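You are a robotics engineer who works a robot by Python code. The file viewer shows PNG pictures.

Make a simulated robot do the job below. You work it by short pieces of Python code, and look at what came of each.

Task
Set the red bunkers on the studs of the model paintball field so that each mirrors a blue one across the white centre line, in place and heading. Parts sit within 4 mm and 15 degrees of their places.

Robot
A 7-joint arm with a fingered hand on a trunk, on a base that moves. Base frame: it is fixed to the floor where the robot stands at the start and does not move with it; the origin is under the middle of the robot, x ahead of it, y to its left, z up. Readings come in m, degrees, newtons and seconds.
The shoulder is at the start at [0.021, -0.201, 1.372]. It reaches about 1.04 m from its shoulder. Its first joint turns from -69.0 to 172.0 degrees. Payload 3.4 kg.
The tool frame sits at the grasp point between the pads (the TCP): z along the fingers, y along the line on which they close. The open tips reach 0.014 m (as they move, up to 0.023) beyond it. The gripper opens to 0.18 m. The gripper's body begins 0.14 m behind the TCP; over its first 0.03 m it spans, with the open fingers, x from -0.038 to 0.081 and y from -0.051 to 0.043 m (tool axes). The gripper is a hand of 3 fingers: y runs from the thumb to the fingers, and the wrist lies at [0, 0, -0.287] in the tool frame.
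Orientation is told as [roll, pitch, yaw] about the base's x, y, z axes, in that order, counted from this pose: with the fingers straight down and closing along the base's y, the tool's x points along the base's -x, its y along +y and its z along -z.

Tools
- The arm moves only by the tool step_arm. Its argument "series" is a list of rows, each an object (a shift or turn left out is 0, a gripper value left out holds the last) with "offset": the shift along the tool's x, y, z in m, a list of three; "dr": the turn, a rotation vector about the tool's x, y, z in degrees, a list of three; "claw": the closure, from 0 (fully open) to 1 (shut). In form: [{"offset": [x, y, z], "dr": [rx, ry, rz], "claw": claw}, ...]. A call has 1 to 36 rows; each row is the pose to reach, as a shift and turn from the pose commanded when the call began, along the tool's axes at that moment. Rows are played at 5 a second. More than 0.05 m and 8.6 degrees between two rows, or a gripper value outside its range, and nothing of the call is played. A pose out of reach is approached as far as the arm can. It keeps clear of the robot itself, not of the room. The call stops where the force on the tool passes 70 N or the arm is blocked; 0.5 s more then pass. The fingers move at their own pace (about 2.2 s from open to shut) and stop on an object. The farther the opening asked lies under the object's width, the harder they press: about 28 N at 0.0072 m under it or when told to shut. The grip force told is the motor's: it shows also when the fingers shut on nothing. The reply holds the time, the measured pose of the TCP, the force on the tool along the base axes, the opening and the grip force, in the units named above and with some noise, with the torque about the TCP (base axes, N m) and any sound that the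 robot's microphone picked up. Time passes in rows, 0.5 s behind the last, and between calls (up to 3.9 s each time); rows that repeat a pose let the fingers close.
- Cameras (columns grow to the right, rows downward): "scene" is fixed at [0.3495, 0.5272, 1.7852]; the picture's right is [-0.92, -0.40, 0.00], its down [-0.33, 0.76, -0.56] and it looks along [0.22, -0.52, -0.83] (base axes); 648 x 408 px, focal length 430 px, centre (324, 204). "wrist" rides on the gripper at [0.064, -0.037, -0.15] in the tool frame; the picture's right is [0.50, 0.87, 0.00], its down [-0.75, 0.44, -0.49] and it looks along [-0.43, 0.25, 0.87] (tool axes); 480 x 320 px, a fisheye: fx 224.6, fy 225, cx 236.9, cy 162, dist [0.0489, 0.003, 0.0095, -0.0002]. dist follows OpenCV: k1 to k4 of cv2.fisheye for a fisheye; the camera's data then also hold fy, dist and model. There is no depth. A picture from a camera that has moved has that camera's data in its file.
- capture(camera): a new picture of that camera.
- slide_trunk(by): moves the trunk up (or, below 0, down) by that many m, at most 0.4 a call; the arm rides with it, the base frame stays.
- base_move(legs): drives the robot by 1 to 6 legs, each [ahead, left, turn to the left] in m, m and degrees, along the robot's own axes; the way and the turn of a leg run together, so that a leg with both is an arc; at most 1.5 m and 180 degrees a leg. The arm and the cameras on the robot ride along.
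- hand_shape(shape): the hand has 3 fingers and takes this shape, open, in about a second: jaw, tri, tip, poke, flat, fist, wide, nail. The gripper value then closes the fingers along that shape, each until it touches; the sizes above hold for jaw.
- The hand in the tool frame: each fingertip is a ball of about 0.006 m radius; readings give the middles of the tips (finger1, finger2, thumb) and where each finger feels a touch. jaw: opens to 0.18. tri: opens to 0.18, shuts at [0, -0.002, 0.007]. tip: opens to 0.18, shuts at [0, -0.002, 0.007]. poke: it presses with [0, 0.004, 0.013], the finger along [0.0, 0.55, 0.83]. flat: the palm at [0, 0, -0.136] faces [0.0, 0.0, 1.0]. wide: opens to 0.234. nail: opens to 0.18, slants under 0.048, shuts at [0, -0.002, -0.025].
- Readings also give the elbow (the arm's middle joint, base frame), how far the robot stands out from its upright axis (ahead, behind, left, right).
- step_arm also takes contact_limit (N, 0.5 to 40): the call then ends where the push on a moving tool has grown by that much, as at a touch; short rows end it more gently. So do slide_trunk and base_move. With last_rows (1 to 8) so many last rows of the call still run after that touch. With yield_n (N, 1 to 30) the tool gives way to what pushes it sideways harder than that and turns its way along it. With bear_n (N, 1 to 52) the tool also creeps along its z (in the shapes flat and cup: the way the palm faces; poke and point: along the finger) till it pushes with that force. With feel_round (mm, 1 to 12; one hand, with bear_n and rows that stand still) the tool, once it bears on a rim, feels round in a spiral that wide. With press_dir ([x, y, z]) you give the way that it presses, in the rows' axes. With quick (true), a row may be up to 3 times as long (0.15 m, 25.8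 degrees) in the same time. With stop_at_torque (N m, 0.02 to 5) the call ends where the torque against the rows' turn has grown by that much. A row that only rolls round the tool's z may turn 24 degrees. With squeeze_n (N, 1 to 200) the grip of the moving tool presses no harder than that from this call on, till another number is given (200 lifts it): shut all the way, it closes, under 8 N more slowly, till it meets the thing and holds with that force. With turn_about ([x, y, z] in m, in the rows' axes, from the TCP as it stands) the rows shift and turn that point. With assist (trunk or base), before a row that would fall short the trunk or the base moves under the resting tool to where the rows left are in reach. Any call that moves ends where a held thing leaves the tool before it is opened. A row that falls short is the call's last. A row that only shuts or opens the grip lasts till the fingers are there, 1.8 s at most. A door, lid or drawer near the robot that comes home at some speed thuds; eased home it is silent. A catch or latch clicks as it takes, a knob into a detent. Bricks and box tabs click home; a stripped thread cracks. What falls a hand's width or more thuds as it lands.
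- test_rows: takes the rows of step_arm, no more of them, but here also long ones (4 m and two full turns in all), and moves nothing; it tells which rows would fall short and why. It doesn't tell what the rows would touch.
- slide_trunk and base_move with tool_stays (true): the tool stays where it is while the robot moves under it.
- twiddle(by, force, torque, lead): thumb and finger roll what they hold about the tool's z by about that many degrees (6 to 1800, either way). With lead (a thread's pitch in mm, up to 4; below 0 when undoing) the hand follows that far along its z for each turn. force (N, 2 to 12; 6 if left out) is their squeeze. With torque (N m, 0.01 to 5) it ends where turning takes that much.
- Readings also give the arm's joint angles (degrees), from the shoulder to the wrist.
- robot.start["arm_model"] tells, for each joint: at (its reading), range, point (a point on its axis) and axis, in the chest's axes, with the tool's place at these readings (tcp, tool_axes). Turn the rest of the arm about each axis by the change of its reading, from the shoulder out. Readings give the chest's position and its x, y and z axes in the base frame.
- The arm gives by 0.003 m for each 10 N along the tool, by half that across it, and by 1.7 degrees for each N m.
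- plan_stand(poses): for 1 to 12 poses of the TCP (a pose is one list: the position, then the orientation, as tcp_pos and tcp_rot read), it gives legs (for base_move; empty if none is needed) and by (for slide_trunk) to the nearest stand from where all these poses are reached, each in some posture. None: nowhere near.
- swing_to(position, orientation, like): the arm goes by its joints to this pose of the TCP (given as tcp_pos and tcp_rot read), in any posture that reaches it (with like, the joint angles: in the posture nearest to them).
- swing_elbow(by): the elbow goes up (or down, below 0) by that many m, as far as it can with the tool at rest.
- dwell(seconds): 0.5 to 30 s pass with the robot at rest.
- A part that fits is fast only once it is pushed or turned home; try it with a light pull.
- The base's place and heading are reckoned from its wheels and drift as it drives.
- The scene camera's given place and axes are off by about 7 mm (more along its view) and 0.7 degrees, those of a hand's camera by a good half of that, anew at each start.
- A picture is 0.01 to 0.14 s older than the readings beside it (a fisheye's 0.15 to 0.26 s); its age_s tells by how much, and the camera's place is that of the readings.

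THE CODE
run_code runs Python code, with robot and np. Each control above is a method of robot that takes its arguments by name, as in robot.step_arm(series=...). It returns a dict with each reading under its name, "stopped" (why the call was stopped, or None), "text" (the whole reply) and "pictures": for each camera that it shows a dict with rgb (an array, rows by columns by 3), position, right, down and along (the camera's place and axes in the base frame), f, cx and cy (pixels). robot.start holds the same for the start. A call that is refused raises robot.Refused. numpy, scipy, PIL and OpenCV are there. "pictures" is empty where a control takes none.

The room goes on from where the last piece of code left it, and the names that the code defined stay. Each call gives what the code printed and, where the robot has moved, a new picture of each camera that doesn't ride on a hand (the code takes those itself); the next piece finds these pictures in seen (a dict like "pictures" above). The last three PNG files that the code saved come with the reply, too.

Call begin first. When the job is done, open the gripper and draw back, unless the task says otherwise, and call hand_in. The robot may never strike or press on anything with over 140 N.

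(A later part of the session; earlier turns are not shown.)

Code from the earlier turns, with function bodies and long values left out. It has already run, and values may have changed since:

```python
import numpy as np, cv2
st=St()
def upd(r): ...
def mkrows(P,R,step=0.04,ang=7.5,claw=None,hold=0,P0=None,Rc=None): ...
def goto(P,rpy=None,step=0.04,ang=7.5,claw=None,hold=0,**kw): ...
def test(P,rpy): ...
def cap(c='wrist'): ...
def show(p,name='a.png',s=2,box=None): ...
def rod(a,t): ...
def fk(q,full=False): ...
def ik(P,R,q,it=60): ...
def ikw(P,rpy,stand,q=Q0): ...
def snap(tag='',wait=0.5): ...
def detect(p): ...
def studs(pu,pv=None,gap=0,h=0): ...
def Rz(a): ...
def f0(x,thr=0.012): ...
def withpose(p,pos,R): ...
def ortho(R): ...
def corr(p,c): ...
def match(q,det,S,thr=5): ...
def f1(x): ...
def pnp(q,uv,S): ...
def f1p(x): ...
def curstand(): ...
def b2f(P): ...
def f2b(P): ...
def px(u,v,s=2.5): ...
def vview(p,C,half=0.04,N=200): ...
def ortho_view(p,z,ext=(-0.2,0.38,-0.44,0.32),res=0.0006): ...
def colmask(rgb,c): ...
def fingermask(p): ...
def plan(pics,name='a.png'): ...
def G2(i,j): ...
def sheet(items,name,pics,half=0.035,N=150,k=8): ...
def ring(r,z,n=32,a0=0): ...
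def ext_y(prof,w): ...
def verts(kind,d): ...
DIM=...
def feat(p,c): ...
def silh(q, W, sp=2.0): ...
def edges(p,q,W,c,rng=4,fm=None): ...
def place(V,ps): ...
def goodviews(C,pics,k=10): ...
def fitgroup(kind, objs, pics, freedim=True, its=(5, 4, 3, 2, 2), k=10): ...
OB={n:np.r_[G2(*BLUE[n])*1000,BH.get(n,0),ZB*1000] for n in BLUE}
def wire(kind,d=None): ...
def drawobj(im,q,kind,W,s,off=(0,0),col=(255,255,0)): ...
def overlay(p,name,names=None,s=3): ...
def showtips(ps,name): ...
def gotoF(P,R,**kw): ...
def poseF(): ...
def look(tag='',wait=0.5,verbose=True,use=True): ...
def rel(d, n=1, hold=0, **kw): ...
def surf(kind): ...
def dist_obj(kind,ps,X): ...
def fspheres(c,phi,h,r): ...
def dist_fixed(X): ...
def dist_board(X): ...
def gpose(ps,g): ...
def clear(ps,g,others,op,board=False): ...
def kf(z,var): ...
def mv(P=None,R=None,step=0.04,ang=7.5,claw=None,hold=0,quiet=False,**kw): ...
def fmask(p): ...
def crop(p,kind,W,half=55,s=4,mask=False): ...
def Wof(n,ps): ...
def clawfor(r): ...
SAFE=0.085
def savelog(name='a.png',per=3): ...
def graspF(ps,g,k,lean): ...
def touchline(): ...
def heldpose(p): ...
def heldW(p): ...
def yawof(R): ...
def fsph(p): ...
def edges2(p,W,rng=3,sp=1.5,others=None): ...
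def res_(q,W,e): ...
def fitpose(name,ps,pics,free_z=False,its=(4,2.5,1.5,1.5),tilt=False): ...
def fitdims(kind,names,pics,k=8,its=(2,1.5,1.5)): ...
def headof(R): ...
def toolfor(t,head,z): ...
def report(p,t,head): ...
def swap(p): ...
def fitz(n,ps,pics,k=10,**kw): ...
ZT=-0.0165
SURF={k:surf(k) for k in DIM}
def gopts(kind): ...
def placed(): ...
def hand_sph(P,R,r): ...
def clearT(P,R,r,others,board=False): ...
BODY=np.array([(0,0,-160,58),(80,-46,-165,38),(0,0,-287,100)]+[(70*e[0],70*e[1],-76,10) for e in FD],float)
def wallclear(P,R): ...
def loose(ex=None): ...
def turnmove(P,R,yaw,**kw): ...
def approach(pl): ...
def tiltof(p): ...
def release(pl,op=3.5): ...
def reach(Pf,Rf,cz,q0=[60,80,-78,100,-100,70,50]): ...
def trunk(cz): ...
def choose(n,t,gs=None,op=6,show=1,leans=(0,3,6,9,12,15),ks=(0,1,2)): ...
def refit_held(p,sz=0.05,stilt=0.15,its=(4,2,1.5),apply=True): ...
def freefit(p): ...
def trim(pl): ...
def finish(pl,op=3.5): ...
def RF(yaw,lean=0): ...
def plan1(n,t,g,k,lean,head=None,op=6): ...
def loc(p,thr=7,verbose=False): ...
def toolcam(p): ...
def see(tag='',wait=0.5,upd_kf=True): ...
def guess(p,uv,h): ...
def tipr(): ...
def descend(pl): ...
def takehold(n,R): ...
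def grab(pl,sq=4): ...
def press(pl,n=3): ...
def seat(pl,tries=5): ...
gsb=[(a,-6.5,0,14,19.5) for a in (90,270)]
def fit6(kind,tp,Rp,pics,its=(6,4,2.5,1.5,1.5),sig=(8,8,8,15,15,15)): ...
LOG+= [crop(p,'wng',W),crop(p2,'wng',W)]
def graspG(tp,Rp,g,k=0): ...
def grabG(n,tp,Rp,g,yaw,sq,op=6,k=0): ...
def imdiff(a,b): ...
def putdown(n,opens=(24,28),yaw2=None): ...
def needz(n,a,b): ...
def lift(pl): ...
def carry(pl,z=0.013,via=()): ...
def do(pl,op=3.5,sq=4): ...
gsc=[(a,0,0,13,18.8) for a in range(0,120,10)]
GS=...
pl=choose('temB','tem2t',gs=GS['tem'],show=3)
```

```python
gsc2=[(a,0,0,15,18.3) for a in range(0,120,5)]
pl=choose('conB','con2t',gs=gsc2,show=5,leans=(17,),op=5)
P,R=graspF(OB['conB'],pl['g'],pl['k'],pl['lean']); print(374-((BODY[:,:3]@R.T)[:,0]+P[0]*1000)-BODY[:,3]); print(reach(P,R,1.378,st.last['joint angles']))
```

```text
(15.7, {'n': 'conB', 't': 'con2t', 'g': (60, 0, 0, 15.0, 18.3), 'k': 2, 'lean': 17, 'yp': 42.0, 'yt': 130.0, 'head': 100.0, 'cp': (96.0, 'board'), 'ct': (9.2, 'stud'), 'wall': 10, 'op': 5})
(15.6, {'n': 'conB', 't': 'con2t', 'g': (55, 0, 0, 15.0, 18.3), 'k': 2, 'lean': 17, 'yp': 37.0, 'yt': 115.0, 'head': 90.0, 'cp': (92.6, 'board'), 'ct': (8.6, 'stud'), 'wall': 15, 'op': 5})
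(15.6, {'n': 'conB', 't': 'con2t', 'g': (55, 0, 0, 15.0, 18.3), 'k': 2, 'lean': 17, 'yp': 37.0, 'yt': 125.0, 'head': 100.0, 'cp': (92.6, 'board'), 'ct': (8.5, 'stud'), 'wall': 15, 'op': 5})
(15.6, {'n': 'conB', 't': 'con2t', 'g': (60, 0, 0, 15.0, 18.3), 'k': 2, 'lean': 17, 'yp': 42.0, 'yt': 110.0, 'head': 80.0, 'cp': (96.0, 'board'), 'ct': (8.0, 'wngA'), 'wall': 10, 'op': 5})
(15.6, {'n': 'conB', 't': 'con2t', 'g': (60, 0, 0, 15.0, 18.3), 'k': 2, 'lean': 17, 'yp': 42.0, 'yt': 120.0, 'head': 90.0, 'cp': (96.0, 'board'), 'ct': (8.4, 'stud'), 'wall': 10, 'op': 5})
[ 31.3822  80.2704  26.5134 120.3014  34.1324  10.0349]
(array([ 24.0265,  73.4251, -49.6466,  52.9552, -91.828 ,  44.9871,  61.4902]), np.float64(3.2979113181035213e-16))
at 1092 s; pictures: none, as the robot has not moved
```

```python
pl=choose('conB','con2t',gs=[(50,0,0,15,18.3)],show=2,leans=(17,),op=5); do(pl,3.0,5)
```

```text
(15.5, {'n': 'conB', 't': 'con2t', 'g': (50, 0, 0, 15.0, 18.3), 'k': 2, 'lean': 17, 'yp': 32.0, 'yt': 110.0, 'head': 90.0, 'cp': (89.9, 'board'), 'ct': (8.9, 'wngA'), 'wall': 19, 'op': 5})
(15.5, {'n': 'conB', 't': 'con2t', 'g': (50, 0, 0, 15.0, 18.3), 'k': 2, 'lean': 17, 'yp': 32.0, 'yt': 120.0, 'head': 100.0, 'cp': (89.9, 'board'), 'ct': (8.3, 'stud'), 'wall': 19, 'op': 5})
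  few studs 5
conB refit [ 1.4 -0.6 -0.   0. ] (65, 67, 0.22) J [15.8, 78.6, -35.7, 62.5, -97.3, 51.1, 77.4]
  few studs 2
  few studs 2
  few studs 2
  few studs 2
 at grip, err [-0.1  1.1 -0.7] 2 F [0.2, 0.1, 0.0]
  few studs 2
 gap 0.023 ff 4.3 F [0.1, -0.2, 0.4] r [18.4 17.3 15.8] ['touch: [[0.0112, 0.0086, 0.0088], [-0.0106, 0.0072, 0.0079], [-0.0004, -0.0119, 0.0061]]']
 moved [ 0.8  2.6 -0.   0. ] (73, 79, 0.54)
  in hand [ 2.5  3.  21.2] free dz 3.5 rot [-0.2 -3.4] (71, 80, 0.21)
  few studs 2
 up (76, 78, 0.57) [ 3.4  2.5 21.1] free dz 2.8 rot [-0.1 -3.4] (75, 79, 0.16) [18.4 17.3 15.8] 5.7
Traceback (most recent call last):
  File "code83", line 2, in <module>
    pl=choose('conB','con2t',gs=[(50,0,0,15,18.3)],show=2,leans=(17,),op=5); do(pl,3.0,5)
                                                                             ~~^^^^^^^^^^
  File "code77", line 5, in do
    approach(pl); grab(pl,sq); lift(pl); finish(pl,op)
                               ~~~~^^^^
  File "code76", line 23, in lift
    if h[2][0]<0.5*h[2][1] or h[2][2]>0.55 or np.hypot(*h[0][:2])>2.5: LOG.append(crop(p,n[:3],heldW(p))); raise RuntimeError('shifting')
                                                                                                           ^^^^^^^^^^^^^^^^^^^^^^^^^^^^^^
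RuntimeError: shifting
at 1114 s; pictures: scene, a.png
```

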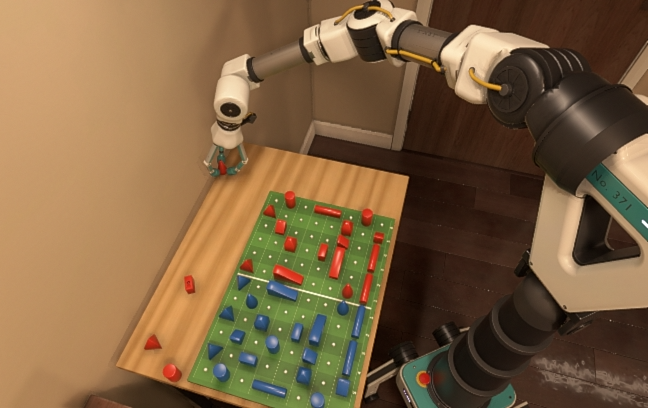

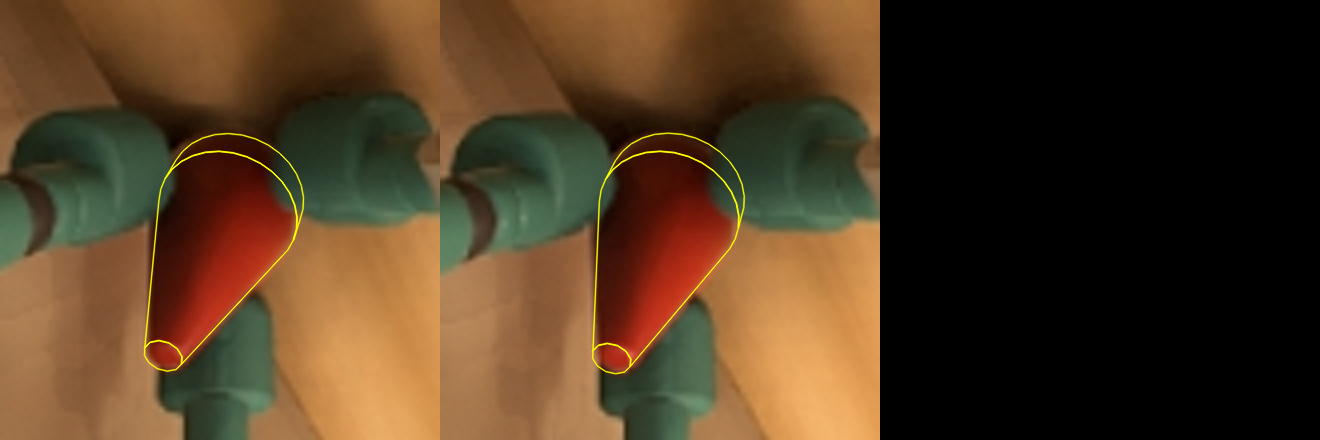

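```python
mv(st.x+[0,0,0.003],step=0.002); r=mv(st.x+[-0.10,0.03,0],step=0.01); print(r['stopped'])
p=see('held'); print(refit_held(p,0.5,4),tiltof(p))
tp,Rp=putdown('conB',(20,24)); OB['conB']=np.r_[tp[:2]*1000,0,ZT*1000]
mv(st.x-st.Rc[:,2]*0.01+[0,0,0.01],step=0.005); mv(np.r_[st.x[:2],SAFE],step=0.012); p1=see('t'); mv(np.r_[0.22,st.x[1],SAFE],RF(110)); st.yaw=110; p2=see('t')
ps,info=fitpose('conB',OB['conB'],[p1,p2],its=(6,4,2,1.5)); print(ps,info); OB['conB']=ps
pl=choose('conB','con2t',gs=gsc,show=2); do(pl,3.0,5)
```

```text
None
  few studs 3
(array([ 1.5, -0.5,  0.4]), array([ 0. , -2.9, -0. ]), (74, 76, 0.22), array([ 2.4,  1.3, 21.1])) [-4.   1.3]
 put True [-0.7, -0.4, 1.1]
  few studs 3
[ 235.2388 -264.008    -0.      -16.4999] (135, 140, 0.29)
(18.8, {'n': 'conB', 't': 'con2t', 'g': (0, 0, 0, 13.0, 18.8), 'k': 0, 'lean': 0, 'yp': 90.0, 'yt': 130.0, 'head': 40.0, 'cp': (38.3, 'board'), 'ct': (10.9, 'wngA'), 'wall': 39, 'op': 6})
(18.6, {'n': 'conB', 't': 'con2t', 'g': (0, 0, 0, 13.0, 18.8), 'k': 0, 'lean': 0, 'yp': 90.0, 'yt': 140.0, 'head': 50.0, 'cp': (38.3, 'board'), 'ct': (12.3, 'stud'), 'wall': 39, 'op': 6})
conB refit [-0.4  0.2  0.  -0. ] (138, 142, 0.21) J [15.0, 79.2, -34.7, 68.0, -93.1, 68.0, 21.6]
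  few studs 4
  few studs 5
 at grip, err [0.3 0.3 0.4] 0 F [0.1, 0.3, 0.5]
  few studs 5
 gap 0.0225 ff 5.0 F [-0.1, 0.0, -0.1] r [17.8 17.6 17.3] ['touch: [[0.0122, 0.0056, 0.0093], [-0.011, 0.0069, 0.0081], [0.001, -0.0122, 0.0082]]']
 moved [ 0.7 -1.1  0.   0. ] (63, 73, 0.27)
  in hand [ 1.4 -0.4 20.6] free dz 2.0 rot [ 0.7 -0.2] (57, 71, 0.17)
  few studs 5
 up (64, 71, 0.28) [ 1.5 -0.4 20.6] free dz 2.6 rot [ 1.1 -0.2] (61, 71, 0.1) [17.8 16.7 17.3] 4.8
 up (63, 72, 0.37) [ 1.5 -0.4 20.6] free dz 3.1 rot [ 1.4 -0.2] (59, 71, 0.11) [17.8 16.7 17.3] 5.1
 carry at 13
 carry at 50
 over (70, 70, 0.41) [ 0.9 -0.7 20.6] (array([ 0. , -0.9, 49. ]), -0.2) free dz 2.8 rot [0.7 0.6] (70, 70, 0.26)
 hover (72, 72, 0.49) [ 0.5 -0.7 20.6] (array([ 0.7,  1.3, 13.3]), -0.1) free dz 2.8 rot [-0.2  0.1] (73, 73, 0.35)
 low (69, 72, 0.21) [ 1.3 -1.2 20.6] (array([0.3, 0. , 5.6]), -0.1) 2
 down (71, 71, 0.38) [ 1.2 -1.5 20.6] (array([ 0.2,  0.4, -4.2]), -0.1) F [0.7, -0.7, 0.8] stopped
 press (72, 72, 0.42) [ 1.1 -1.3 20.6] (array([-0. ,  0.4, -4.4]), -0.1) F [0.2, 1.0, 1.6] free dz -0.2 rot [-0.2 -0.3] (73, 73, 0.35)
 open r [22.7 22.1 21.8] [] [1.0, 0.0, 0.0]
 PLACED conB con2t off [-0.7 -0.1] head -0.0 (227, 229, 0.25) | free: dz -0.3 tilt [-0.4 -0.5] (229, 232, 0.22)
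at 1170 s; pictures: scene, a.png
```

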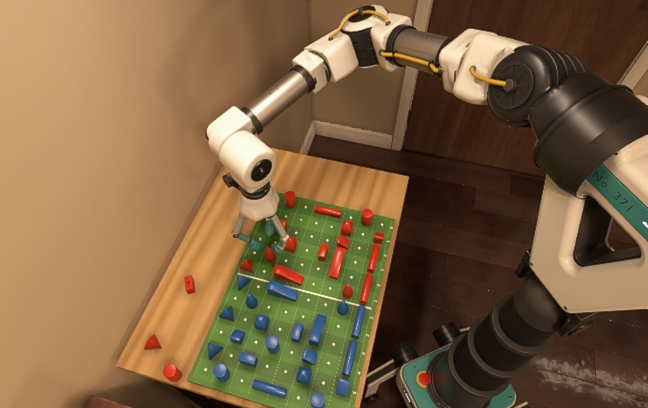

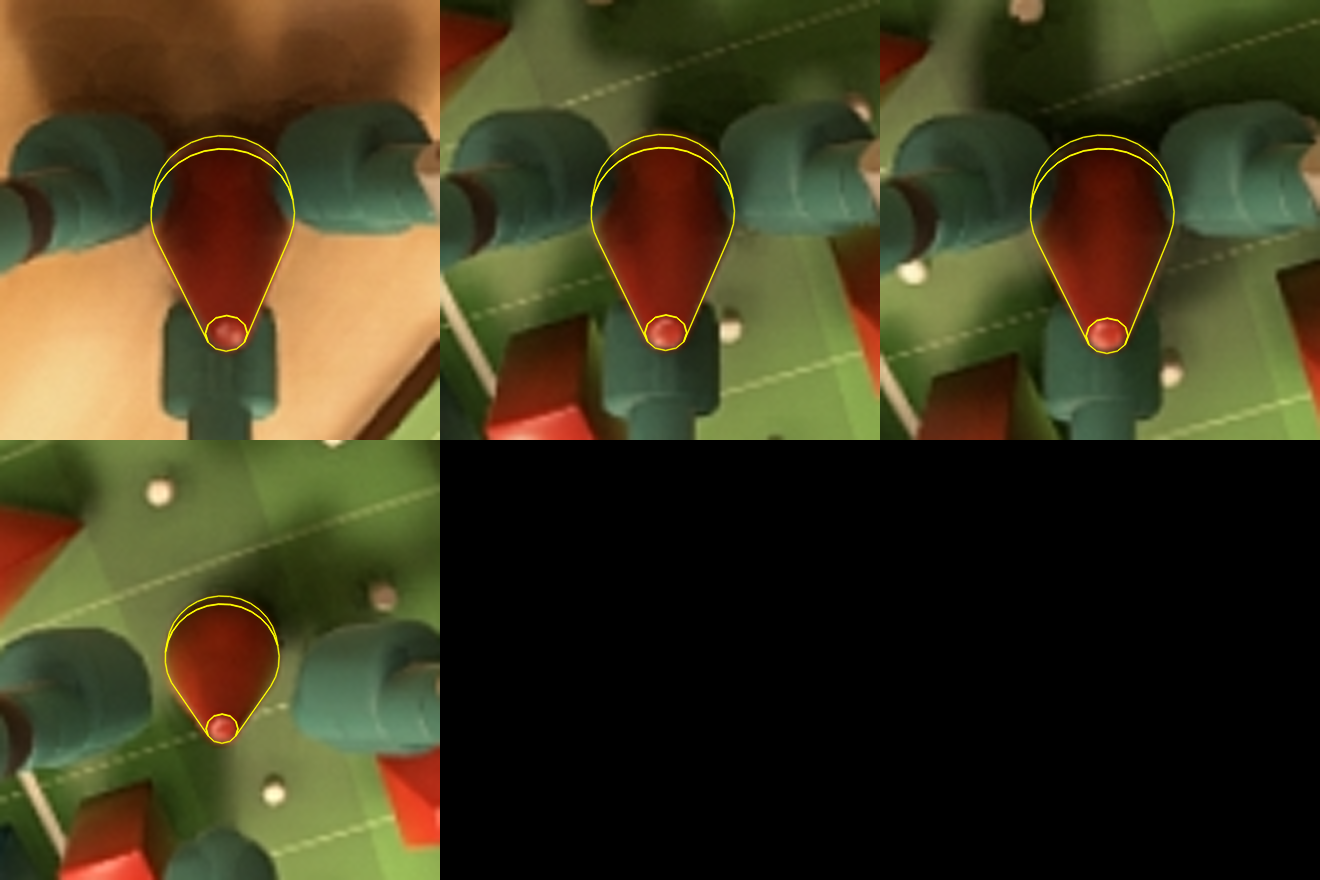

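```python
trunk(1.28)
pl=choose('dorA','dor2t',gs=GS['dor'],show=3)
P,R=graspF(OB['dorA'],pl['g'],pl['k'],pl['lean'])
rows=mkrows(np.r_[0.22,P[1],SAFE],R,0.04,7,None,0,st.x,st.Rc)+[mkrows(np.r_[u,P[1],z],R,1,360,None,0,st.x,st.Rc)[0] for u,z in ((0.25,SAFE),(P[0],SAFE),(P[0],0.05),(P[0],0.02),(P[0],P[2]))]
print(robot.test_rows(series=rows)['text'])
```

```text
trunk [0.1117, 0.1007, 1.28] [30.0, 76.7, -33.2, 106.7, -102.6, 89.5, 22.0] err [ 0.8 -1.9 -0.7]
(17.2, {'n': 'dorA', 't': 'dor2t', 'g': (60, 0, 0, 14.0, 15.6), 'k': 2, 'lean': 6, 'yp': 82.6, 'yt': 120.0, 'head': 90.0, 'cp': (34.8, 'canA'), 'ct': (11.1, 'stud'), 'wall': 18, 'op': 6})
(15.9, {'n': 'dorA', 't': 'dor2t', 'g': (60, 0, 0, 14.0, 15.6), 'k': 2, 'lean': 6, 'yp': 82.6, 'yt': 240.0, 'head': 210.0, 'cp': (34.8, 'canA'), 'ct': (11.1, 'stud'), 'wall': 18, 'op': 6})
every row is in reach
fingertips at the last pose, as now bent (base frame): [[0.814, 0.388, 0.812], [0.814, 0.426, 0.813], [0.847, 0.408, 0.816]]
at 1173 s; pictures: scene
```

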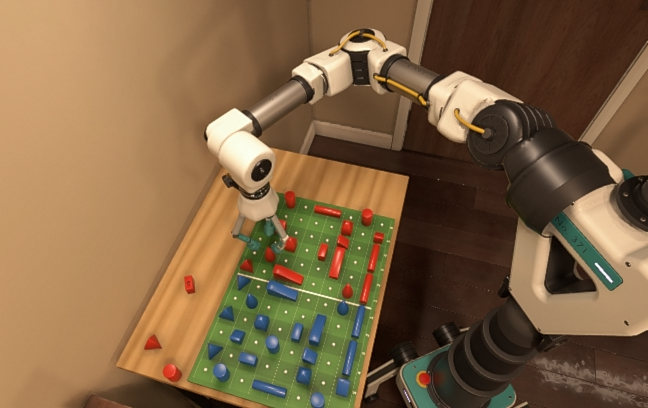

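```python
try:
    approach(pl); grab(pl,5); lift(pl)
    r=mv(np.array([0.25,0.17,ZT+0.014])-st.Rc@st.ht,step=0.012); r=mv(np.array([0.212,0.11,ZT+0.016])-st.Rc@st.ht,step=0.012)
    if r['stopped']: raise RuntimeError('lost')
    r=mv(np.array([0.215,-0.104,ZT+0.016])-st.Rc@st.ht,step=0.02)
    if r['stopped']: raise RuntimeError('lost')
    finish(pl,3.0)
finally: savelog()
```

```text
few studs 4
dorA refit [ 0.5  0.3 -2.   0. ] (153, 155, 0.29) J [63.9, 26.7, -40.7, 45.0, -136.8, 91.1, 50.8]
  few studs 2
  few studs 1
  few studs 1
  few studs 1
 at grip, err [-0.1  0.8 -0.3] 2 F [-0.7, 0.5, -0.3]
  few studs 1
 gap 0.0196 ff 5.1 F [0.0, 0.0, 1.5] r [14.2 14.  14.9] ['touch: [[0.0087, 0.0057, 0.0091], [-0.0093, 0.0046, 0.0098], [-0.0003, -0.0114, 0.0066]]']
 moved [ 2.2  0.3  1.2 -0. ] (85, 88, 0.33)
  in hand [ 0.4 -0.5 20.6] free dz -0.3 rot [-0.  -1.5] (81, 87, 0.19)
  few studs 2
 up (81, 88, 0.47) [ 0.3 -0.3 20.6] free dz 0.0 rot [ 0.6 -2.2] (81, 88, 0.16) [14.2 14.  14.9] 4.6
  few studs 2
 up (80, 87, 0.43) [ 0.3 -0.6 20.6] free dz -1.0 rot [ 0.5 -2.1] (83, 87, 0.17) [14.2 14.  14.9] 4.4
 carry at 34
 over (85, 88, 0.32) [ 0.9 -0.1 20.5] (array([ 0.1, -2. , 34. ]), -0.1) free dz -6.2 rot [ 0.  -3.6] (85, 86, 0.13)
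 hover (83, 86, 0.26) [ 1.2 -0.  20.5] (array([ 0.6,  0.6, 13.1]), 0.6) free dz 1.1 rot [ 0.5 -3.6] (83, 86, 0.13)
 low (83, 86, 0.25) [ 1.3 -1.7 20.7] (array([ 0.2, -0.1,  5.5]), 0.2) 2
 down (79, 87, 0.21) [ 1.1 -2.1 20.7] (array([ 0.3,  0.1, -2.9]), -1.8) F [0.4, -0.1, 0.5] stopped
 press (77, 86, 0.19) [ 1.1 -2.  20.7] (array([ 0.2,  0.1, -3.3]), -2.2) F [1.1, -0.1, 4.4] free dz 1.9 rot [-0.4 -0.3] (76, 86, 0.14)
 press (80, 85, 0.19) [ 1.  -2.1 20.7] (array([ 0.2,  0. , -3.2]), -0.6) F [1.5, 0.0, 4.1] free dz 1.7 rot [-0.5 -0.4] (79, 85, 0.13)
 open r [18.6 19.4 18.9] [] [0.2, -0.2, 0.7]
 PLACED dorA dor2t off [-0.9  0.1] head 1.6 (246, 254, 0.19) | free: dz 0.9 tilt [-0.9 -1.3] (246, 256, 0.16)
at 1224 s; pictures: scene, a.png
```

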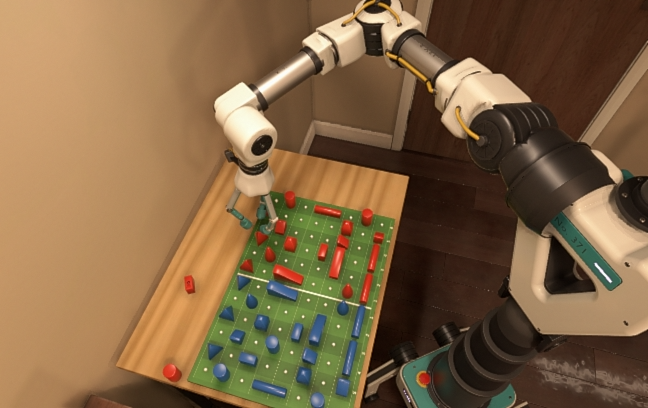

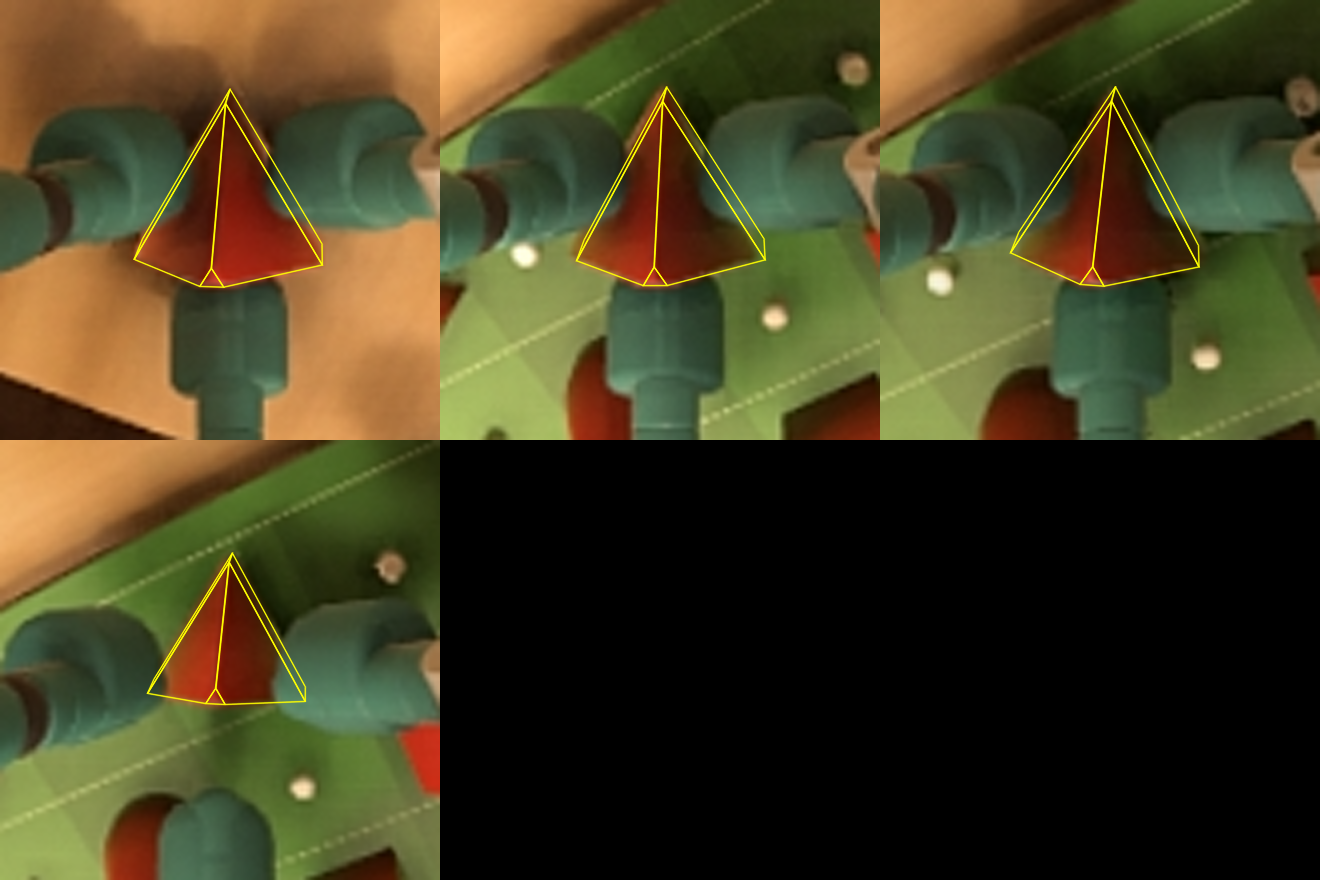

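```python
trunk(1.33)
def path_rows(poses):
    rows=[];P0,R0_=st.x,st.Rc
    for P,R in poses: rows.append(mkrows(P,R,10,360,None,0,st.x,st.Rc)[0])
    return rows
for C,d in [((0.06,-0.325),-90),((0.16,-0.335),180)]:
    psi=d+180+90; q=st.last['joint angles']; print(C,d)
    poses=[(np.r_[C,0.06],RF(psi%360))]+[(np.r_[C,0.02],RF(psi,(a,d))) for a in (-15,0,15,30,45,55,65)]
    for P,R in poses:
        q,e=reach(P,R,1.33,q); print('  ',q.round(0),round(e,4))
    print(robot.test_rows(series=path_rows(poses))['text'])
```

```text
trunk [0.1087, 0.0965, 1.3271] [16.5, 83.4, -30.7, 101.6, -101.0, 71.4, 22.0] err [-0.  -0.7  0. ]
(0.06, -0.325) -90
   [ 12. 112. -69. 103. -70.  34. -66.] 0.0
   [ -2. 102. -46. 103. -99.  53. -36.] 0.0
   [  5. 108. -65. 100. -71.  30. -65.] 0.0
   [  27.  108.  -93.   97.  -33.   27. -108.] 0.0
   [  41.  106. -111.   91.   -4.   37. -139.] 0.0
   [  20.   99. -104.   83.   24.   56. -163.] 0.0
   [  -5.   92.  -86.   73.   33.   71. -168.] 0.0
   [ -32.   80.  -52.   58.   27.   84. -163.] 0.0
every row is in reach
fingertips at the last pose, as now bent (base frame): [[0.689, -0.146, 0.826], [0.656, -0.15, 0.826], [0.671, -0.135, 0.851]]
(0.16, -0.335) 180
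   [  6. 103. -54.  84. -65.  46.  14.] 0.0
   [ 16.  85. -48.  62. -76.  75.   9.] 0.0
   [  6.  98. -54.  81. -68.  45.  15.] 0.0
   [  1. 105. -59.  93. -81.  21.  32.] 0.0
   [  46.  105.  -93.  105. -137.   26.   78.] 0.0
   [ 120.  136. -138.  110. -150.   37.   44.] 0.0
   [ 126.  147. -139.  111. -160.   29.   39.] 0.0236
   [ 132.  147. -139.  110. -164.   18.   31.] 0.1833
every row is in reach
fingertips at the last pose, as now bent (base frame): [[0.778, -0.163, 0.826], [0.774, -0.13, 0.826], [0.789, -0.145, 0.851]]
at 1225 s; pictures: scene
```

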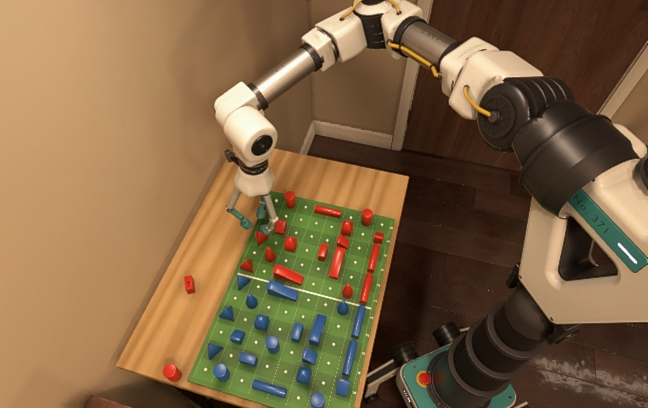

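```python
for C,d in [((-0.03,-0.325),-90),((-0.03,-0.325),-65),((-0.06,-0.325),-45),((0.0,-0.335),-20),((0.0,-0.34),0)]:
    psi=(d+270)%360; q=np.array([45,105,-85,110,-95,45,-60.]); print(C,d,psi)
    for a in (0,-15,0,15,30,45,55,62):
        q,e=reach(np.r_[C,0.02],RF(psi,(a,d)),1.33,q)
        if a in(-15,30,62): print('  ',a,q.round(0),round(e,4))
```

```text
(-0.03, -0.325) -90 180
   -15 [   3.  106.  -58.  117. -110.   49.  -21.] 0.0
   30 [  65.  117. -132.  100.  -24.   34. -131.] 0.0
   62 [ 132.  143. -139.   62.  -58.   92. -127.] 0.0
(-0.03, -0.325) -65 205
   -15 [   9.  107.  -64.  122. -122.   47.  -36.] 0.0
   30 [  49.  109. -118.   93.  -25.   44. -146.] 0.0
   62 [ -27.   84.  -58.   59.    7.   87. -171.] 0.0
(-0.06, -0.325) -45 225
   -15 [  23.  108.  -80.  130. -136.   46.  -46.] 0.0
   30 [  46.  107. -112.   93.  -38.   50. -152.] 0.0
   62 [ -29.   78.  -34.   53.  -27.   95. -166.] 0.0
(0.0, -0.335) -20 250
   -15 [  27.  111.  -84.  121. -130.   34.  -81.] 0.0
   30 [  31.   97.  -88.   79.  -50.   65. -161.] 0.0
   62 [  27.   66.  -76.   24.  -53.  115. -172.] 0.0444
(0.0, -0.34) 0 270
   -15 [  29.  113.  -89.  119. -128.   23. -104.] 0.0
   30 [  27.   94.  -78.   80.  -64.   71. -168.] 0.0
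   62 [  36.   66.  -81.   32.  -69.  114. -172.] 0.0755
at 1225 s; pictures: none, as the robot has not moved
```

```python
mv([0.17,-0.06,SAFE]); upd(robot.hand_shape(shape='jaw')); mv(claw=clawfor(26),hold=4)
for g in gsb:
    for lean in (0,4):
        P,R=graspF(OB['brkB'],g,0,lean); print(g,lean,(OB['brkB'][2]+g[0]+90)%360,wallclear(P,R))
g=gsb[1]; pl=dict(n='brkB',t='brk1t',g=g,k=0,lean=0,yp=(OB['brkB'][2]+360)%360,op=6)
P,R=graspF(OB['brkB'],g,0,0); print(374-((BODY[:,:3]@R.T)[:,0]+P[0]*1000)-BODY[:,3])
```

```text
(90, -6.5, 0, 14, 19.5) 0 300.165870029798 1.340317039193394
(90, -6.5, 0, 14, 19.5) 4 300.165870029798 21.84872031996622
(270, -6.5, 0, 14, 19.5) 0 120.16587002979799 -5.391036526562914
(270, -6.5, 0, 14, 19.5) 4 120.16587002979799 6.8018818539362655
[ 54.5798  -5.391   12.5798 102.378  163.3017  42.0596]
at 1230 s; pictures: scene
```

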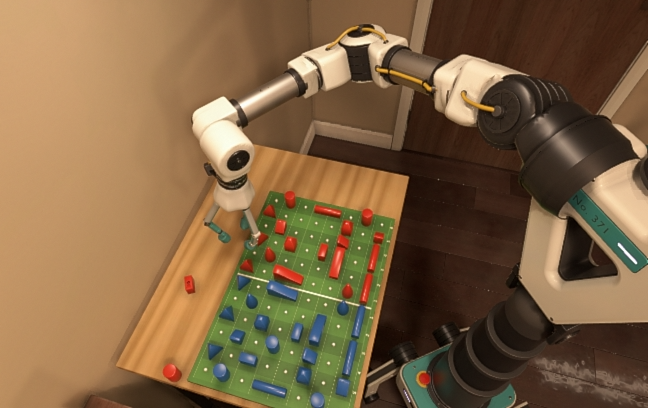

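```python
pl['lean']=9; P,R=graspF(OB['brkB'],g,0,9); print(wallclear(P,R))
def low(xy,h=0.010,R=None,step=0.015):
    Rr=st.Rc if R is None else R
    r=mv(np.r_[xy,ZT+h]-Rr@st.ht,R,step=step,ang=4)
    if r['stopped']: raise RuntimeError('lost')
try:
    approach(pl); grab(pl,3.5); lift(pl)
    low((0.235,0.0)); low((0.235,-0.315)); low((0.16,-0.32),R=RF(105)); low((0.06,-0.312),R=RF(90)); st.yaw=90
    p=see('held'); print(refit_held(p,0.5,4),tiltof(p)); LOG.append(crop(p,'brk',heldW(p)))
    tp,Rp=putdown('brkB',(20,25)); OB['brkB']=np.r_[tp[:2]*1000,headof(Rp),ZT*1000]
    mv(st.x+[0,0,0.04],step=0.008); p1=see('t'); mv(np.r_[st.x[:2],SAFE],RF(130)); st.yaw=130; p2=see('t')
    ps,info=fitpose('brkB',OB['brkB'],[p1,p2],its=(6,4,2,1.5)); print(ps,info); OB['brkB']=ps; LOG.append(crop(p1,'brk',Wof('brkB',ps)))
finally: savelog()
```

```text
22.500264949977918
brkB refit [-0.2  0.  -0.6 -0. ] (141, 144, 0.23) J [44.4, 47.9, -39.8, 71.0, -128.2, 85.3, 17.7]
 at grip, err [-0.   0.   0.2] 0 F [-0.4, 0.3, -0.3]
 gap 0.0189 ff 3.5 F [0.4, 0.2, -0.3] r [ 7.8 12.  20.6] ['touch: [[0.0053, 0.0021, 0.008], [-0.0091, 0.0003, 0.0061], [-0.0001, -0.0171, 0.0073]]']
 moved [ 1.   2.7 -4.3  0. ] (84, 88, 0.31)
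  in hand [-2.9 -6.7 22. ] free dz -0.4 rot [-1.2 -2.5] (83, 88, 0.09)
 up (84, 88, 0.28) [-2.9 -6.7 22. ] free dz -0.5 rot [-1.5 -2.8] (84, 87, 0.11) [ 7.8 11.8 20.6] 3.2
 up (86, 88, 0.28) [-3.  -6.7 22. ] free dz -0.8 rot [-1.4 -3. ] (83, 87, 0.1) [ 7.8 11.8 20.6] 3.4
(array([ 1. , -0.5,  0.3]), array([-2. , -2.7,  0.6]), (81, 83, 0.14), array([-2.5, -7.7, 21.7])) [ 5.  -2.2]
 put True [-0.3, -0.1, 0.0]
[  59.4997 -310.9013   88.0023  -16.4998] (163, 166, 0.19)
at 1268 s; pictures: scene, a.png
```

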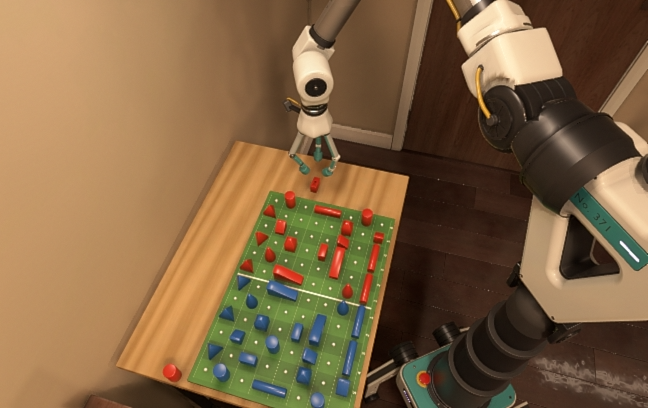

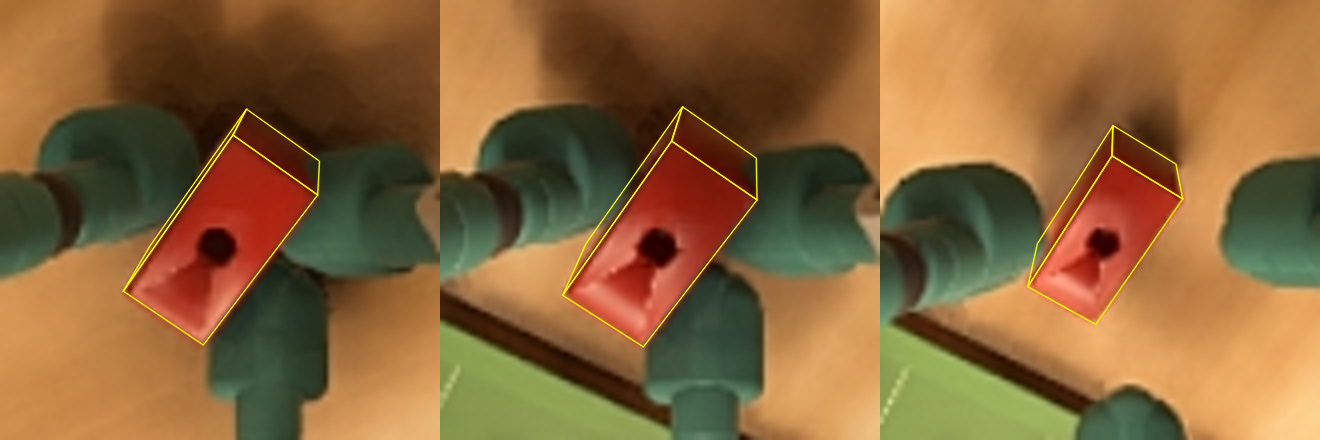

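```python
upd(robot.hand_shape(shape='tri')); mv(claw=clawfor(26),hold=4)
th=OB['brkB'][2]; g=(0,5.5,0,15.3,17.5); pl=dict(n='brkB',t='brk1t',g=g,k=0,lean=(12,th),yp=th+90,op=5)
P,R=graspF(OB['brkB'],g,0,pl['lean']); print(clearT(P,R,22.5,placed(),True))
try:
    approach(pl); grab(pl,3.5)
    for k in range(2): upd(robot.dwell(seconds=1.5)); print('   ',tipr(),st.last['finger_force'],touchline())
    mv(st.x+[0,0,0.005],step=0.002)
    for k in range(2):
        p=see('held',1.5); print(refit_held(p,0.3,3),tiltof(p),tipr(),st.last['finger_force'])
    LOG.append(crop(p,'brk',heldW(p)))
finally: savelog()
```

```text
(10.7, 'board')
brkB refit [ 0.3 -0.5 -0.4  0. ] (180, 188, 0.19) J [-4.3, 104.6, -43.0, 105.6, -96.7, 50.0, -33.6]
 at grip, err [ 0.2 -0.3  0.8] 0 F [-0.1, -0.9, -0.1]
 gap 0.0208 ff 3.0 F [-0.3, -0.2, 0.0] r [16.4 14.6 17. ] ['touch: [[0.0104, 0.0082, 0.0068], [-0.0075, 0.0067, 0.0068], [-0.0003, -0.0109, 0.0077]]']
 moved [ 0.5 -1.5  1.4  0. ] (80, 87, 0.29)
  in hand [ 0.3  3.3 24. ] free dz 0.5 rot [-2.6 -2. ] (84, 91, 0.11)
    [17.7 14.9 15.6] 2.8 ['touch: [[0.0091, 0.0094, 0.0062], [-0.0096, 0.0075, 0.007], [-0.0003, -0.0114, 0.0085]]']
    [16.5 14.9 15.6] 3.5 ['touch: [[0.0092, 0.0086, 0.0074], [-0.0082, 0.0082, 0.0068], [0.0003, -0.0109, 0.007]]']
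(array([ 0.8, -1.6,  0.2]), array([-1.5, -2.7,  1. ]), (77, 88, 0.08), array([ 1.2,  4.8, 24.2])) [-2.7  1.4] [17.2 14.9 15.9] 3.2
(array([0. , 0. , 0.1]), array([-0.7, -0.1, -0.2]), (72, 89, 0.09), array([ 1.2,  4.8, 24.1])) [-2.9  2.2] [17.2 14.9 15.9] 3.1
at 1290 s; pictures: scene, a.png
```

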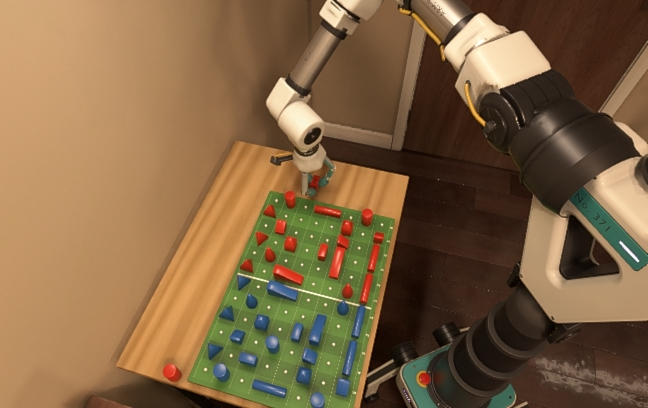

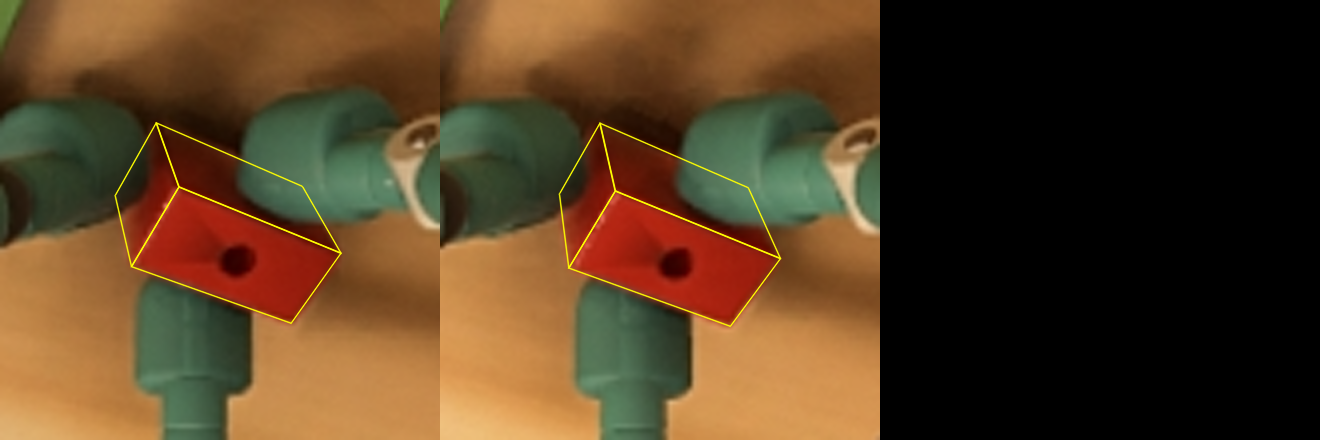

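```python
Vb=verts('brk',DIM['brk'])
def tiltpose(beta,cxy,gap,th):
    R=RF(th+90,(-beta,th)); W=(Vb@st.hR.T+st.ht)@R.T
    P=np.r_[np.array(cxy)-W.mean(0)[:2],ZT+gap-W[:,2].min()]
    X,Rr=hand_sph(P,R,22); B=BODY[:,:3]@R.T+P*1000
    return P,R,round(float((X[:,2]-Rr).min()-ZT*1000),1),round(float((B[:,2]-BODY[:,3]).min()-ZT*1000),1)
betas=[0,12,24,36,46,54,62]; cxy=(0.06,-0.315)
poses=[tiltpose(b,cxy,0.005,th) for b in betas]; print([a[2:] for a in poses], tiltpose(62,cxy,0.0,th)[2:])
print(robot.test_rows(series=path_rows([a[:2] for a in poses]))['text'].split('\n')[0])
def dotilt(betas,cxy,th):
    for b in betas:
        P,R,_,_=tiltpose(b,cxy,0.006,th); r=mv(P,R,step=0.005,ang=2.0)
        if r['stopped']: raise RuntimeError('stopped')
        p=see('held'); h=refit_held(p,0.3,2); W=heldW(p); print(b,h[2],h[3],'part tilt %.1f'%np.degrees(np.arccos(heldpose(p)[1][2,2])),'low %.1f'%((W[:,2].min()-ZT)*1000),tipr(),st.last['joint angles'])
        if h[2][0]<30: LOG.append(crop(p,'brk',heldW(p))); raise RuntimeError('fit')
    LOG.append(crop(p,'brk',heldW(p))); return p
try: p=dotilt(betas[:4],cxy,th)
finally: savelog()
```

```text
[(19.2, 98.5), (21.1, 93.6), (22.1, 84.4), (22.0, 71.3), (21.2, 57.8), (20.0, 45.7), (18.4, 32.5)] (13.4, 27.5)
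every row is in reach
0 (87, 88, 0.08) [ 1.2  4.9 24. ] part tilt 9.7 low 5.7 [17.2 14.9 15.9] [0.6, 108.5, -59.1, 102.2, -75.2, 30.6, -56.2]
12 (79, 88, 0.15) [ 1.1  4.8 24. ] part tilt 20.8 low 6.2 [17.2 14.9 15.9] [20.5, 109.0, -84.1, 100.6, -45.5, 24.8, -91.7]
24 (86, 87, 0.3) [-0.7  4.7 24.2] part tilt 33.4 low 6.1 [16.5 14.9 15.8] [42.1, 109.3, -107.1, 97.6, -21.7, 29.5, -120.7]
36 (84, 87, 0.22) [-0.   4.5 24.2] part tilt 46.6 low 5.7 [16.5 14.9 16.2] [54.7, 107.8, -122.2, 91.2, -3.8, 40.3, -140.2]
at 1300 s; pictures: scene, a.png
```

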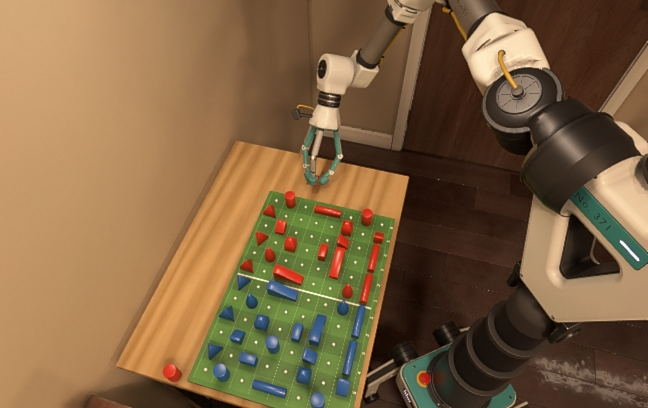

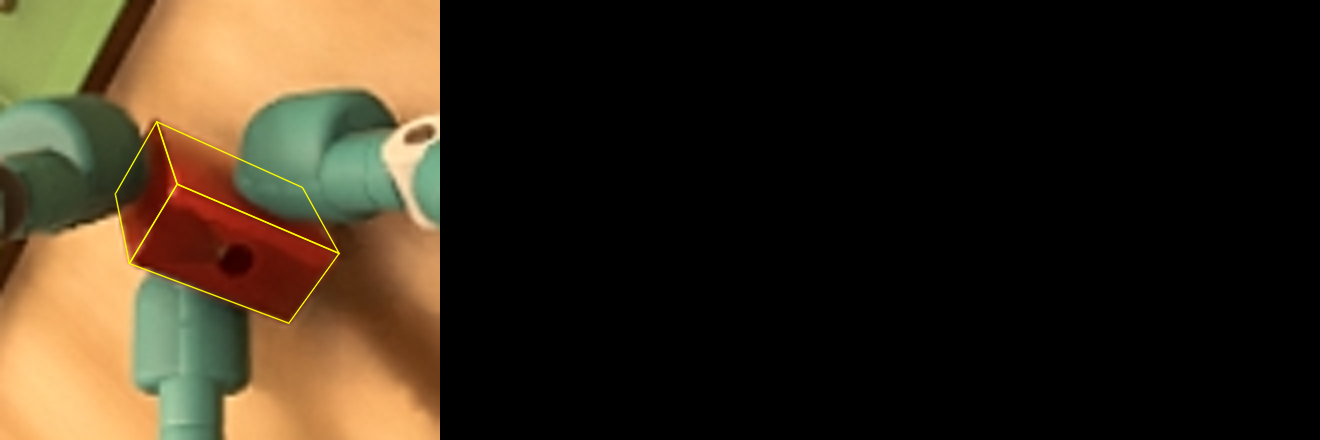

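```python
betas=[46,54,60,66]; print(tiltpose(66,cxy,0.0,th)[2:]); txt=robot.test_rows(series=path_rows([tiltpose(b,cxy,0.006,th)[:2] for b in betas]))['text'].split('\n')[0]; print(txt)
assert txt.startswith('every')
try:
    p=dotilt(betas,cxy,th)
    r=mv(st.x+[0,0,-0.010],step=0.001,contact_limit=1.5,quiet=True); print(r['stopped'],r['force'])
    p=see('held',upd_kf=False); print(refit_held(p,0.3,2),(heldW(p)[:,2].min()-ZT)*1000,touchline())
    tpf,Rpf=heldpose(p); cen=heldW(p).mean(0)
    for r_ in (19,22,25): mv(claw=clawfor(r_),hold=2)
    st.held=None; p=see('t'); show(p,'b.png',2); print(touchline(),st.last['force'])
finally: savelog()
```

```text
(12.0, 20.1)
every row is in reach
46 (76, 84, 0.13) [ 0.1  4.5 24.4] part tilt 55.3 low 5.0 [16.5 14.9 15.7] [60.2, 104.2, -132.8, 84.6, 9.6, 51.5, -152.2]
54 (75, 86, 0.13) [ 0.2  4.5 24.2] part tilt 63.7 low 5.8 [16.5 14.9 16.5] [59.0, 97.5, -141.0, 78.3, 24.8, 63.2, -163.5]
60 (76, 87, 0.12) [ 0.   4.5 24.1] part tilt 70.2 low 4.5 [16.5 14.9 16.5] [55.1, 90.2, -147.0, 72.1, 36.8, 75.4, -170.0]
  few studs 4
66 (67, 88, 0.16) [ 0.1  4.4 24.1] part tilt 76.0 low 4.3 [16.5 14.9 16.5] [40.8, 84.0, -140.5, 65.7, 45.0, 86.5, -172.9]
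stopped in row 10: the force on the tool changed by as much as was asked; the commanded pose now lies on the row's line, as far along as the tool got [0.0, -1.8, 0.7]
  few studs 5
(array([-0.2,  1.9,  0.3]), array([ 0.9,  0.1, -1.7]), (61, 87, 0.19), array([-0.1,  3.4, 25.7])) -2.0376596192996885 ['touch: [[0.0086, 0.008, 0.007], [-0.0094, 0.0063, 0.0068], [0.0002, -0.0117, 0.0078]]']
  few studs 5
[] [-0.8, -0.5, 0.3]
at 1314 s; pictures: scene, b.png, a.png
```

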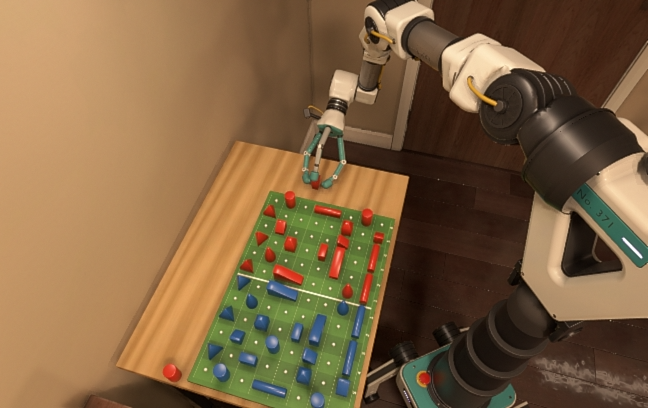

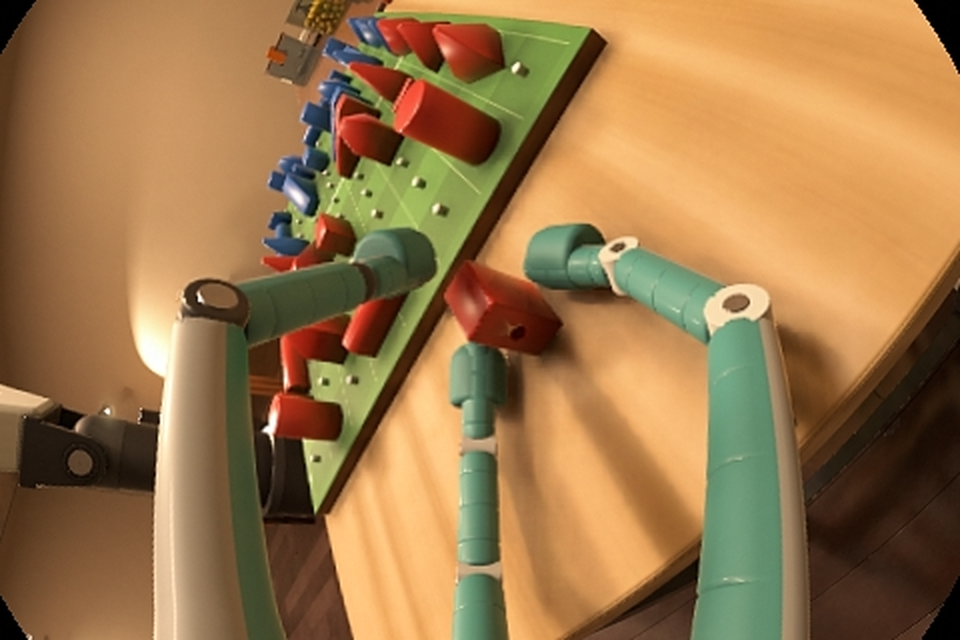

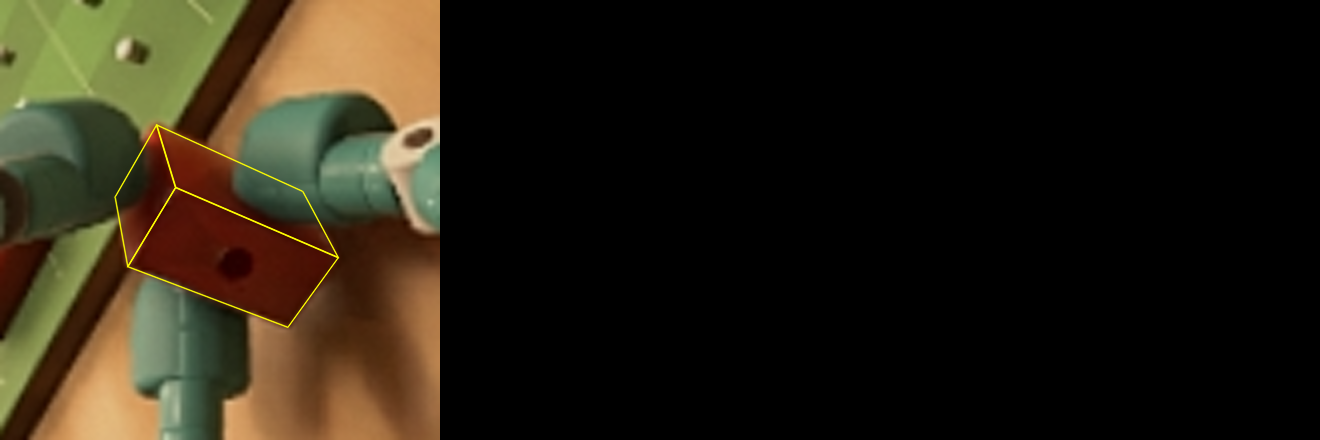

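```python
mv(st.x+[0,0,0.055],step=0.006); 
for b in (50,30,10,0): mv(st.x+[0,0,0.003],RF(th+90,(-b,th)),ang=5)
st.yaw=th+90; p1=see('t'); mv(np.r_[st.x[:2],SAFE],RF(110)); st.yaw=110; p2=see('t'); print(st.last['joint angles'])
_verts=verts
def verts(kind,d): return _verts('brk' if kind=='brs' else kind,d)
DIM['brs']=[26.5,17.7,35.0]; SURF['brs']=surf('brs')
ps,info=fitpose('brsB',np.r_[cen[0]*1000,cen[1]*1000-4,th,ZT*1000],[p1,p2],its=(8,5,3,2,1.5)); print(ps,info); OB['brsB']=ps
LOG+=[crop(p1,'brs',Wof('brsB',ps)),crop(p2,'brs',Wof('brsB',ps))]; savelog()
```

```text
[-26.7, 131.5, -58.5, 120.4, 19.8, 5.9, -71.3]
[  59.7243 -319.1586   88.9153  -16.5   ] (140, 144, 0.24)
at 1326 s; pictures: scene, a.png
```

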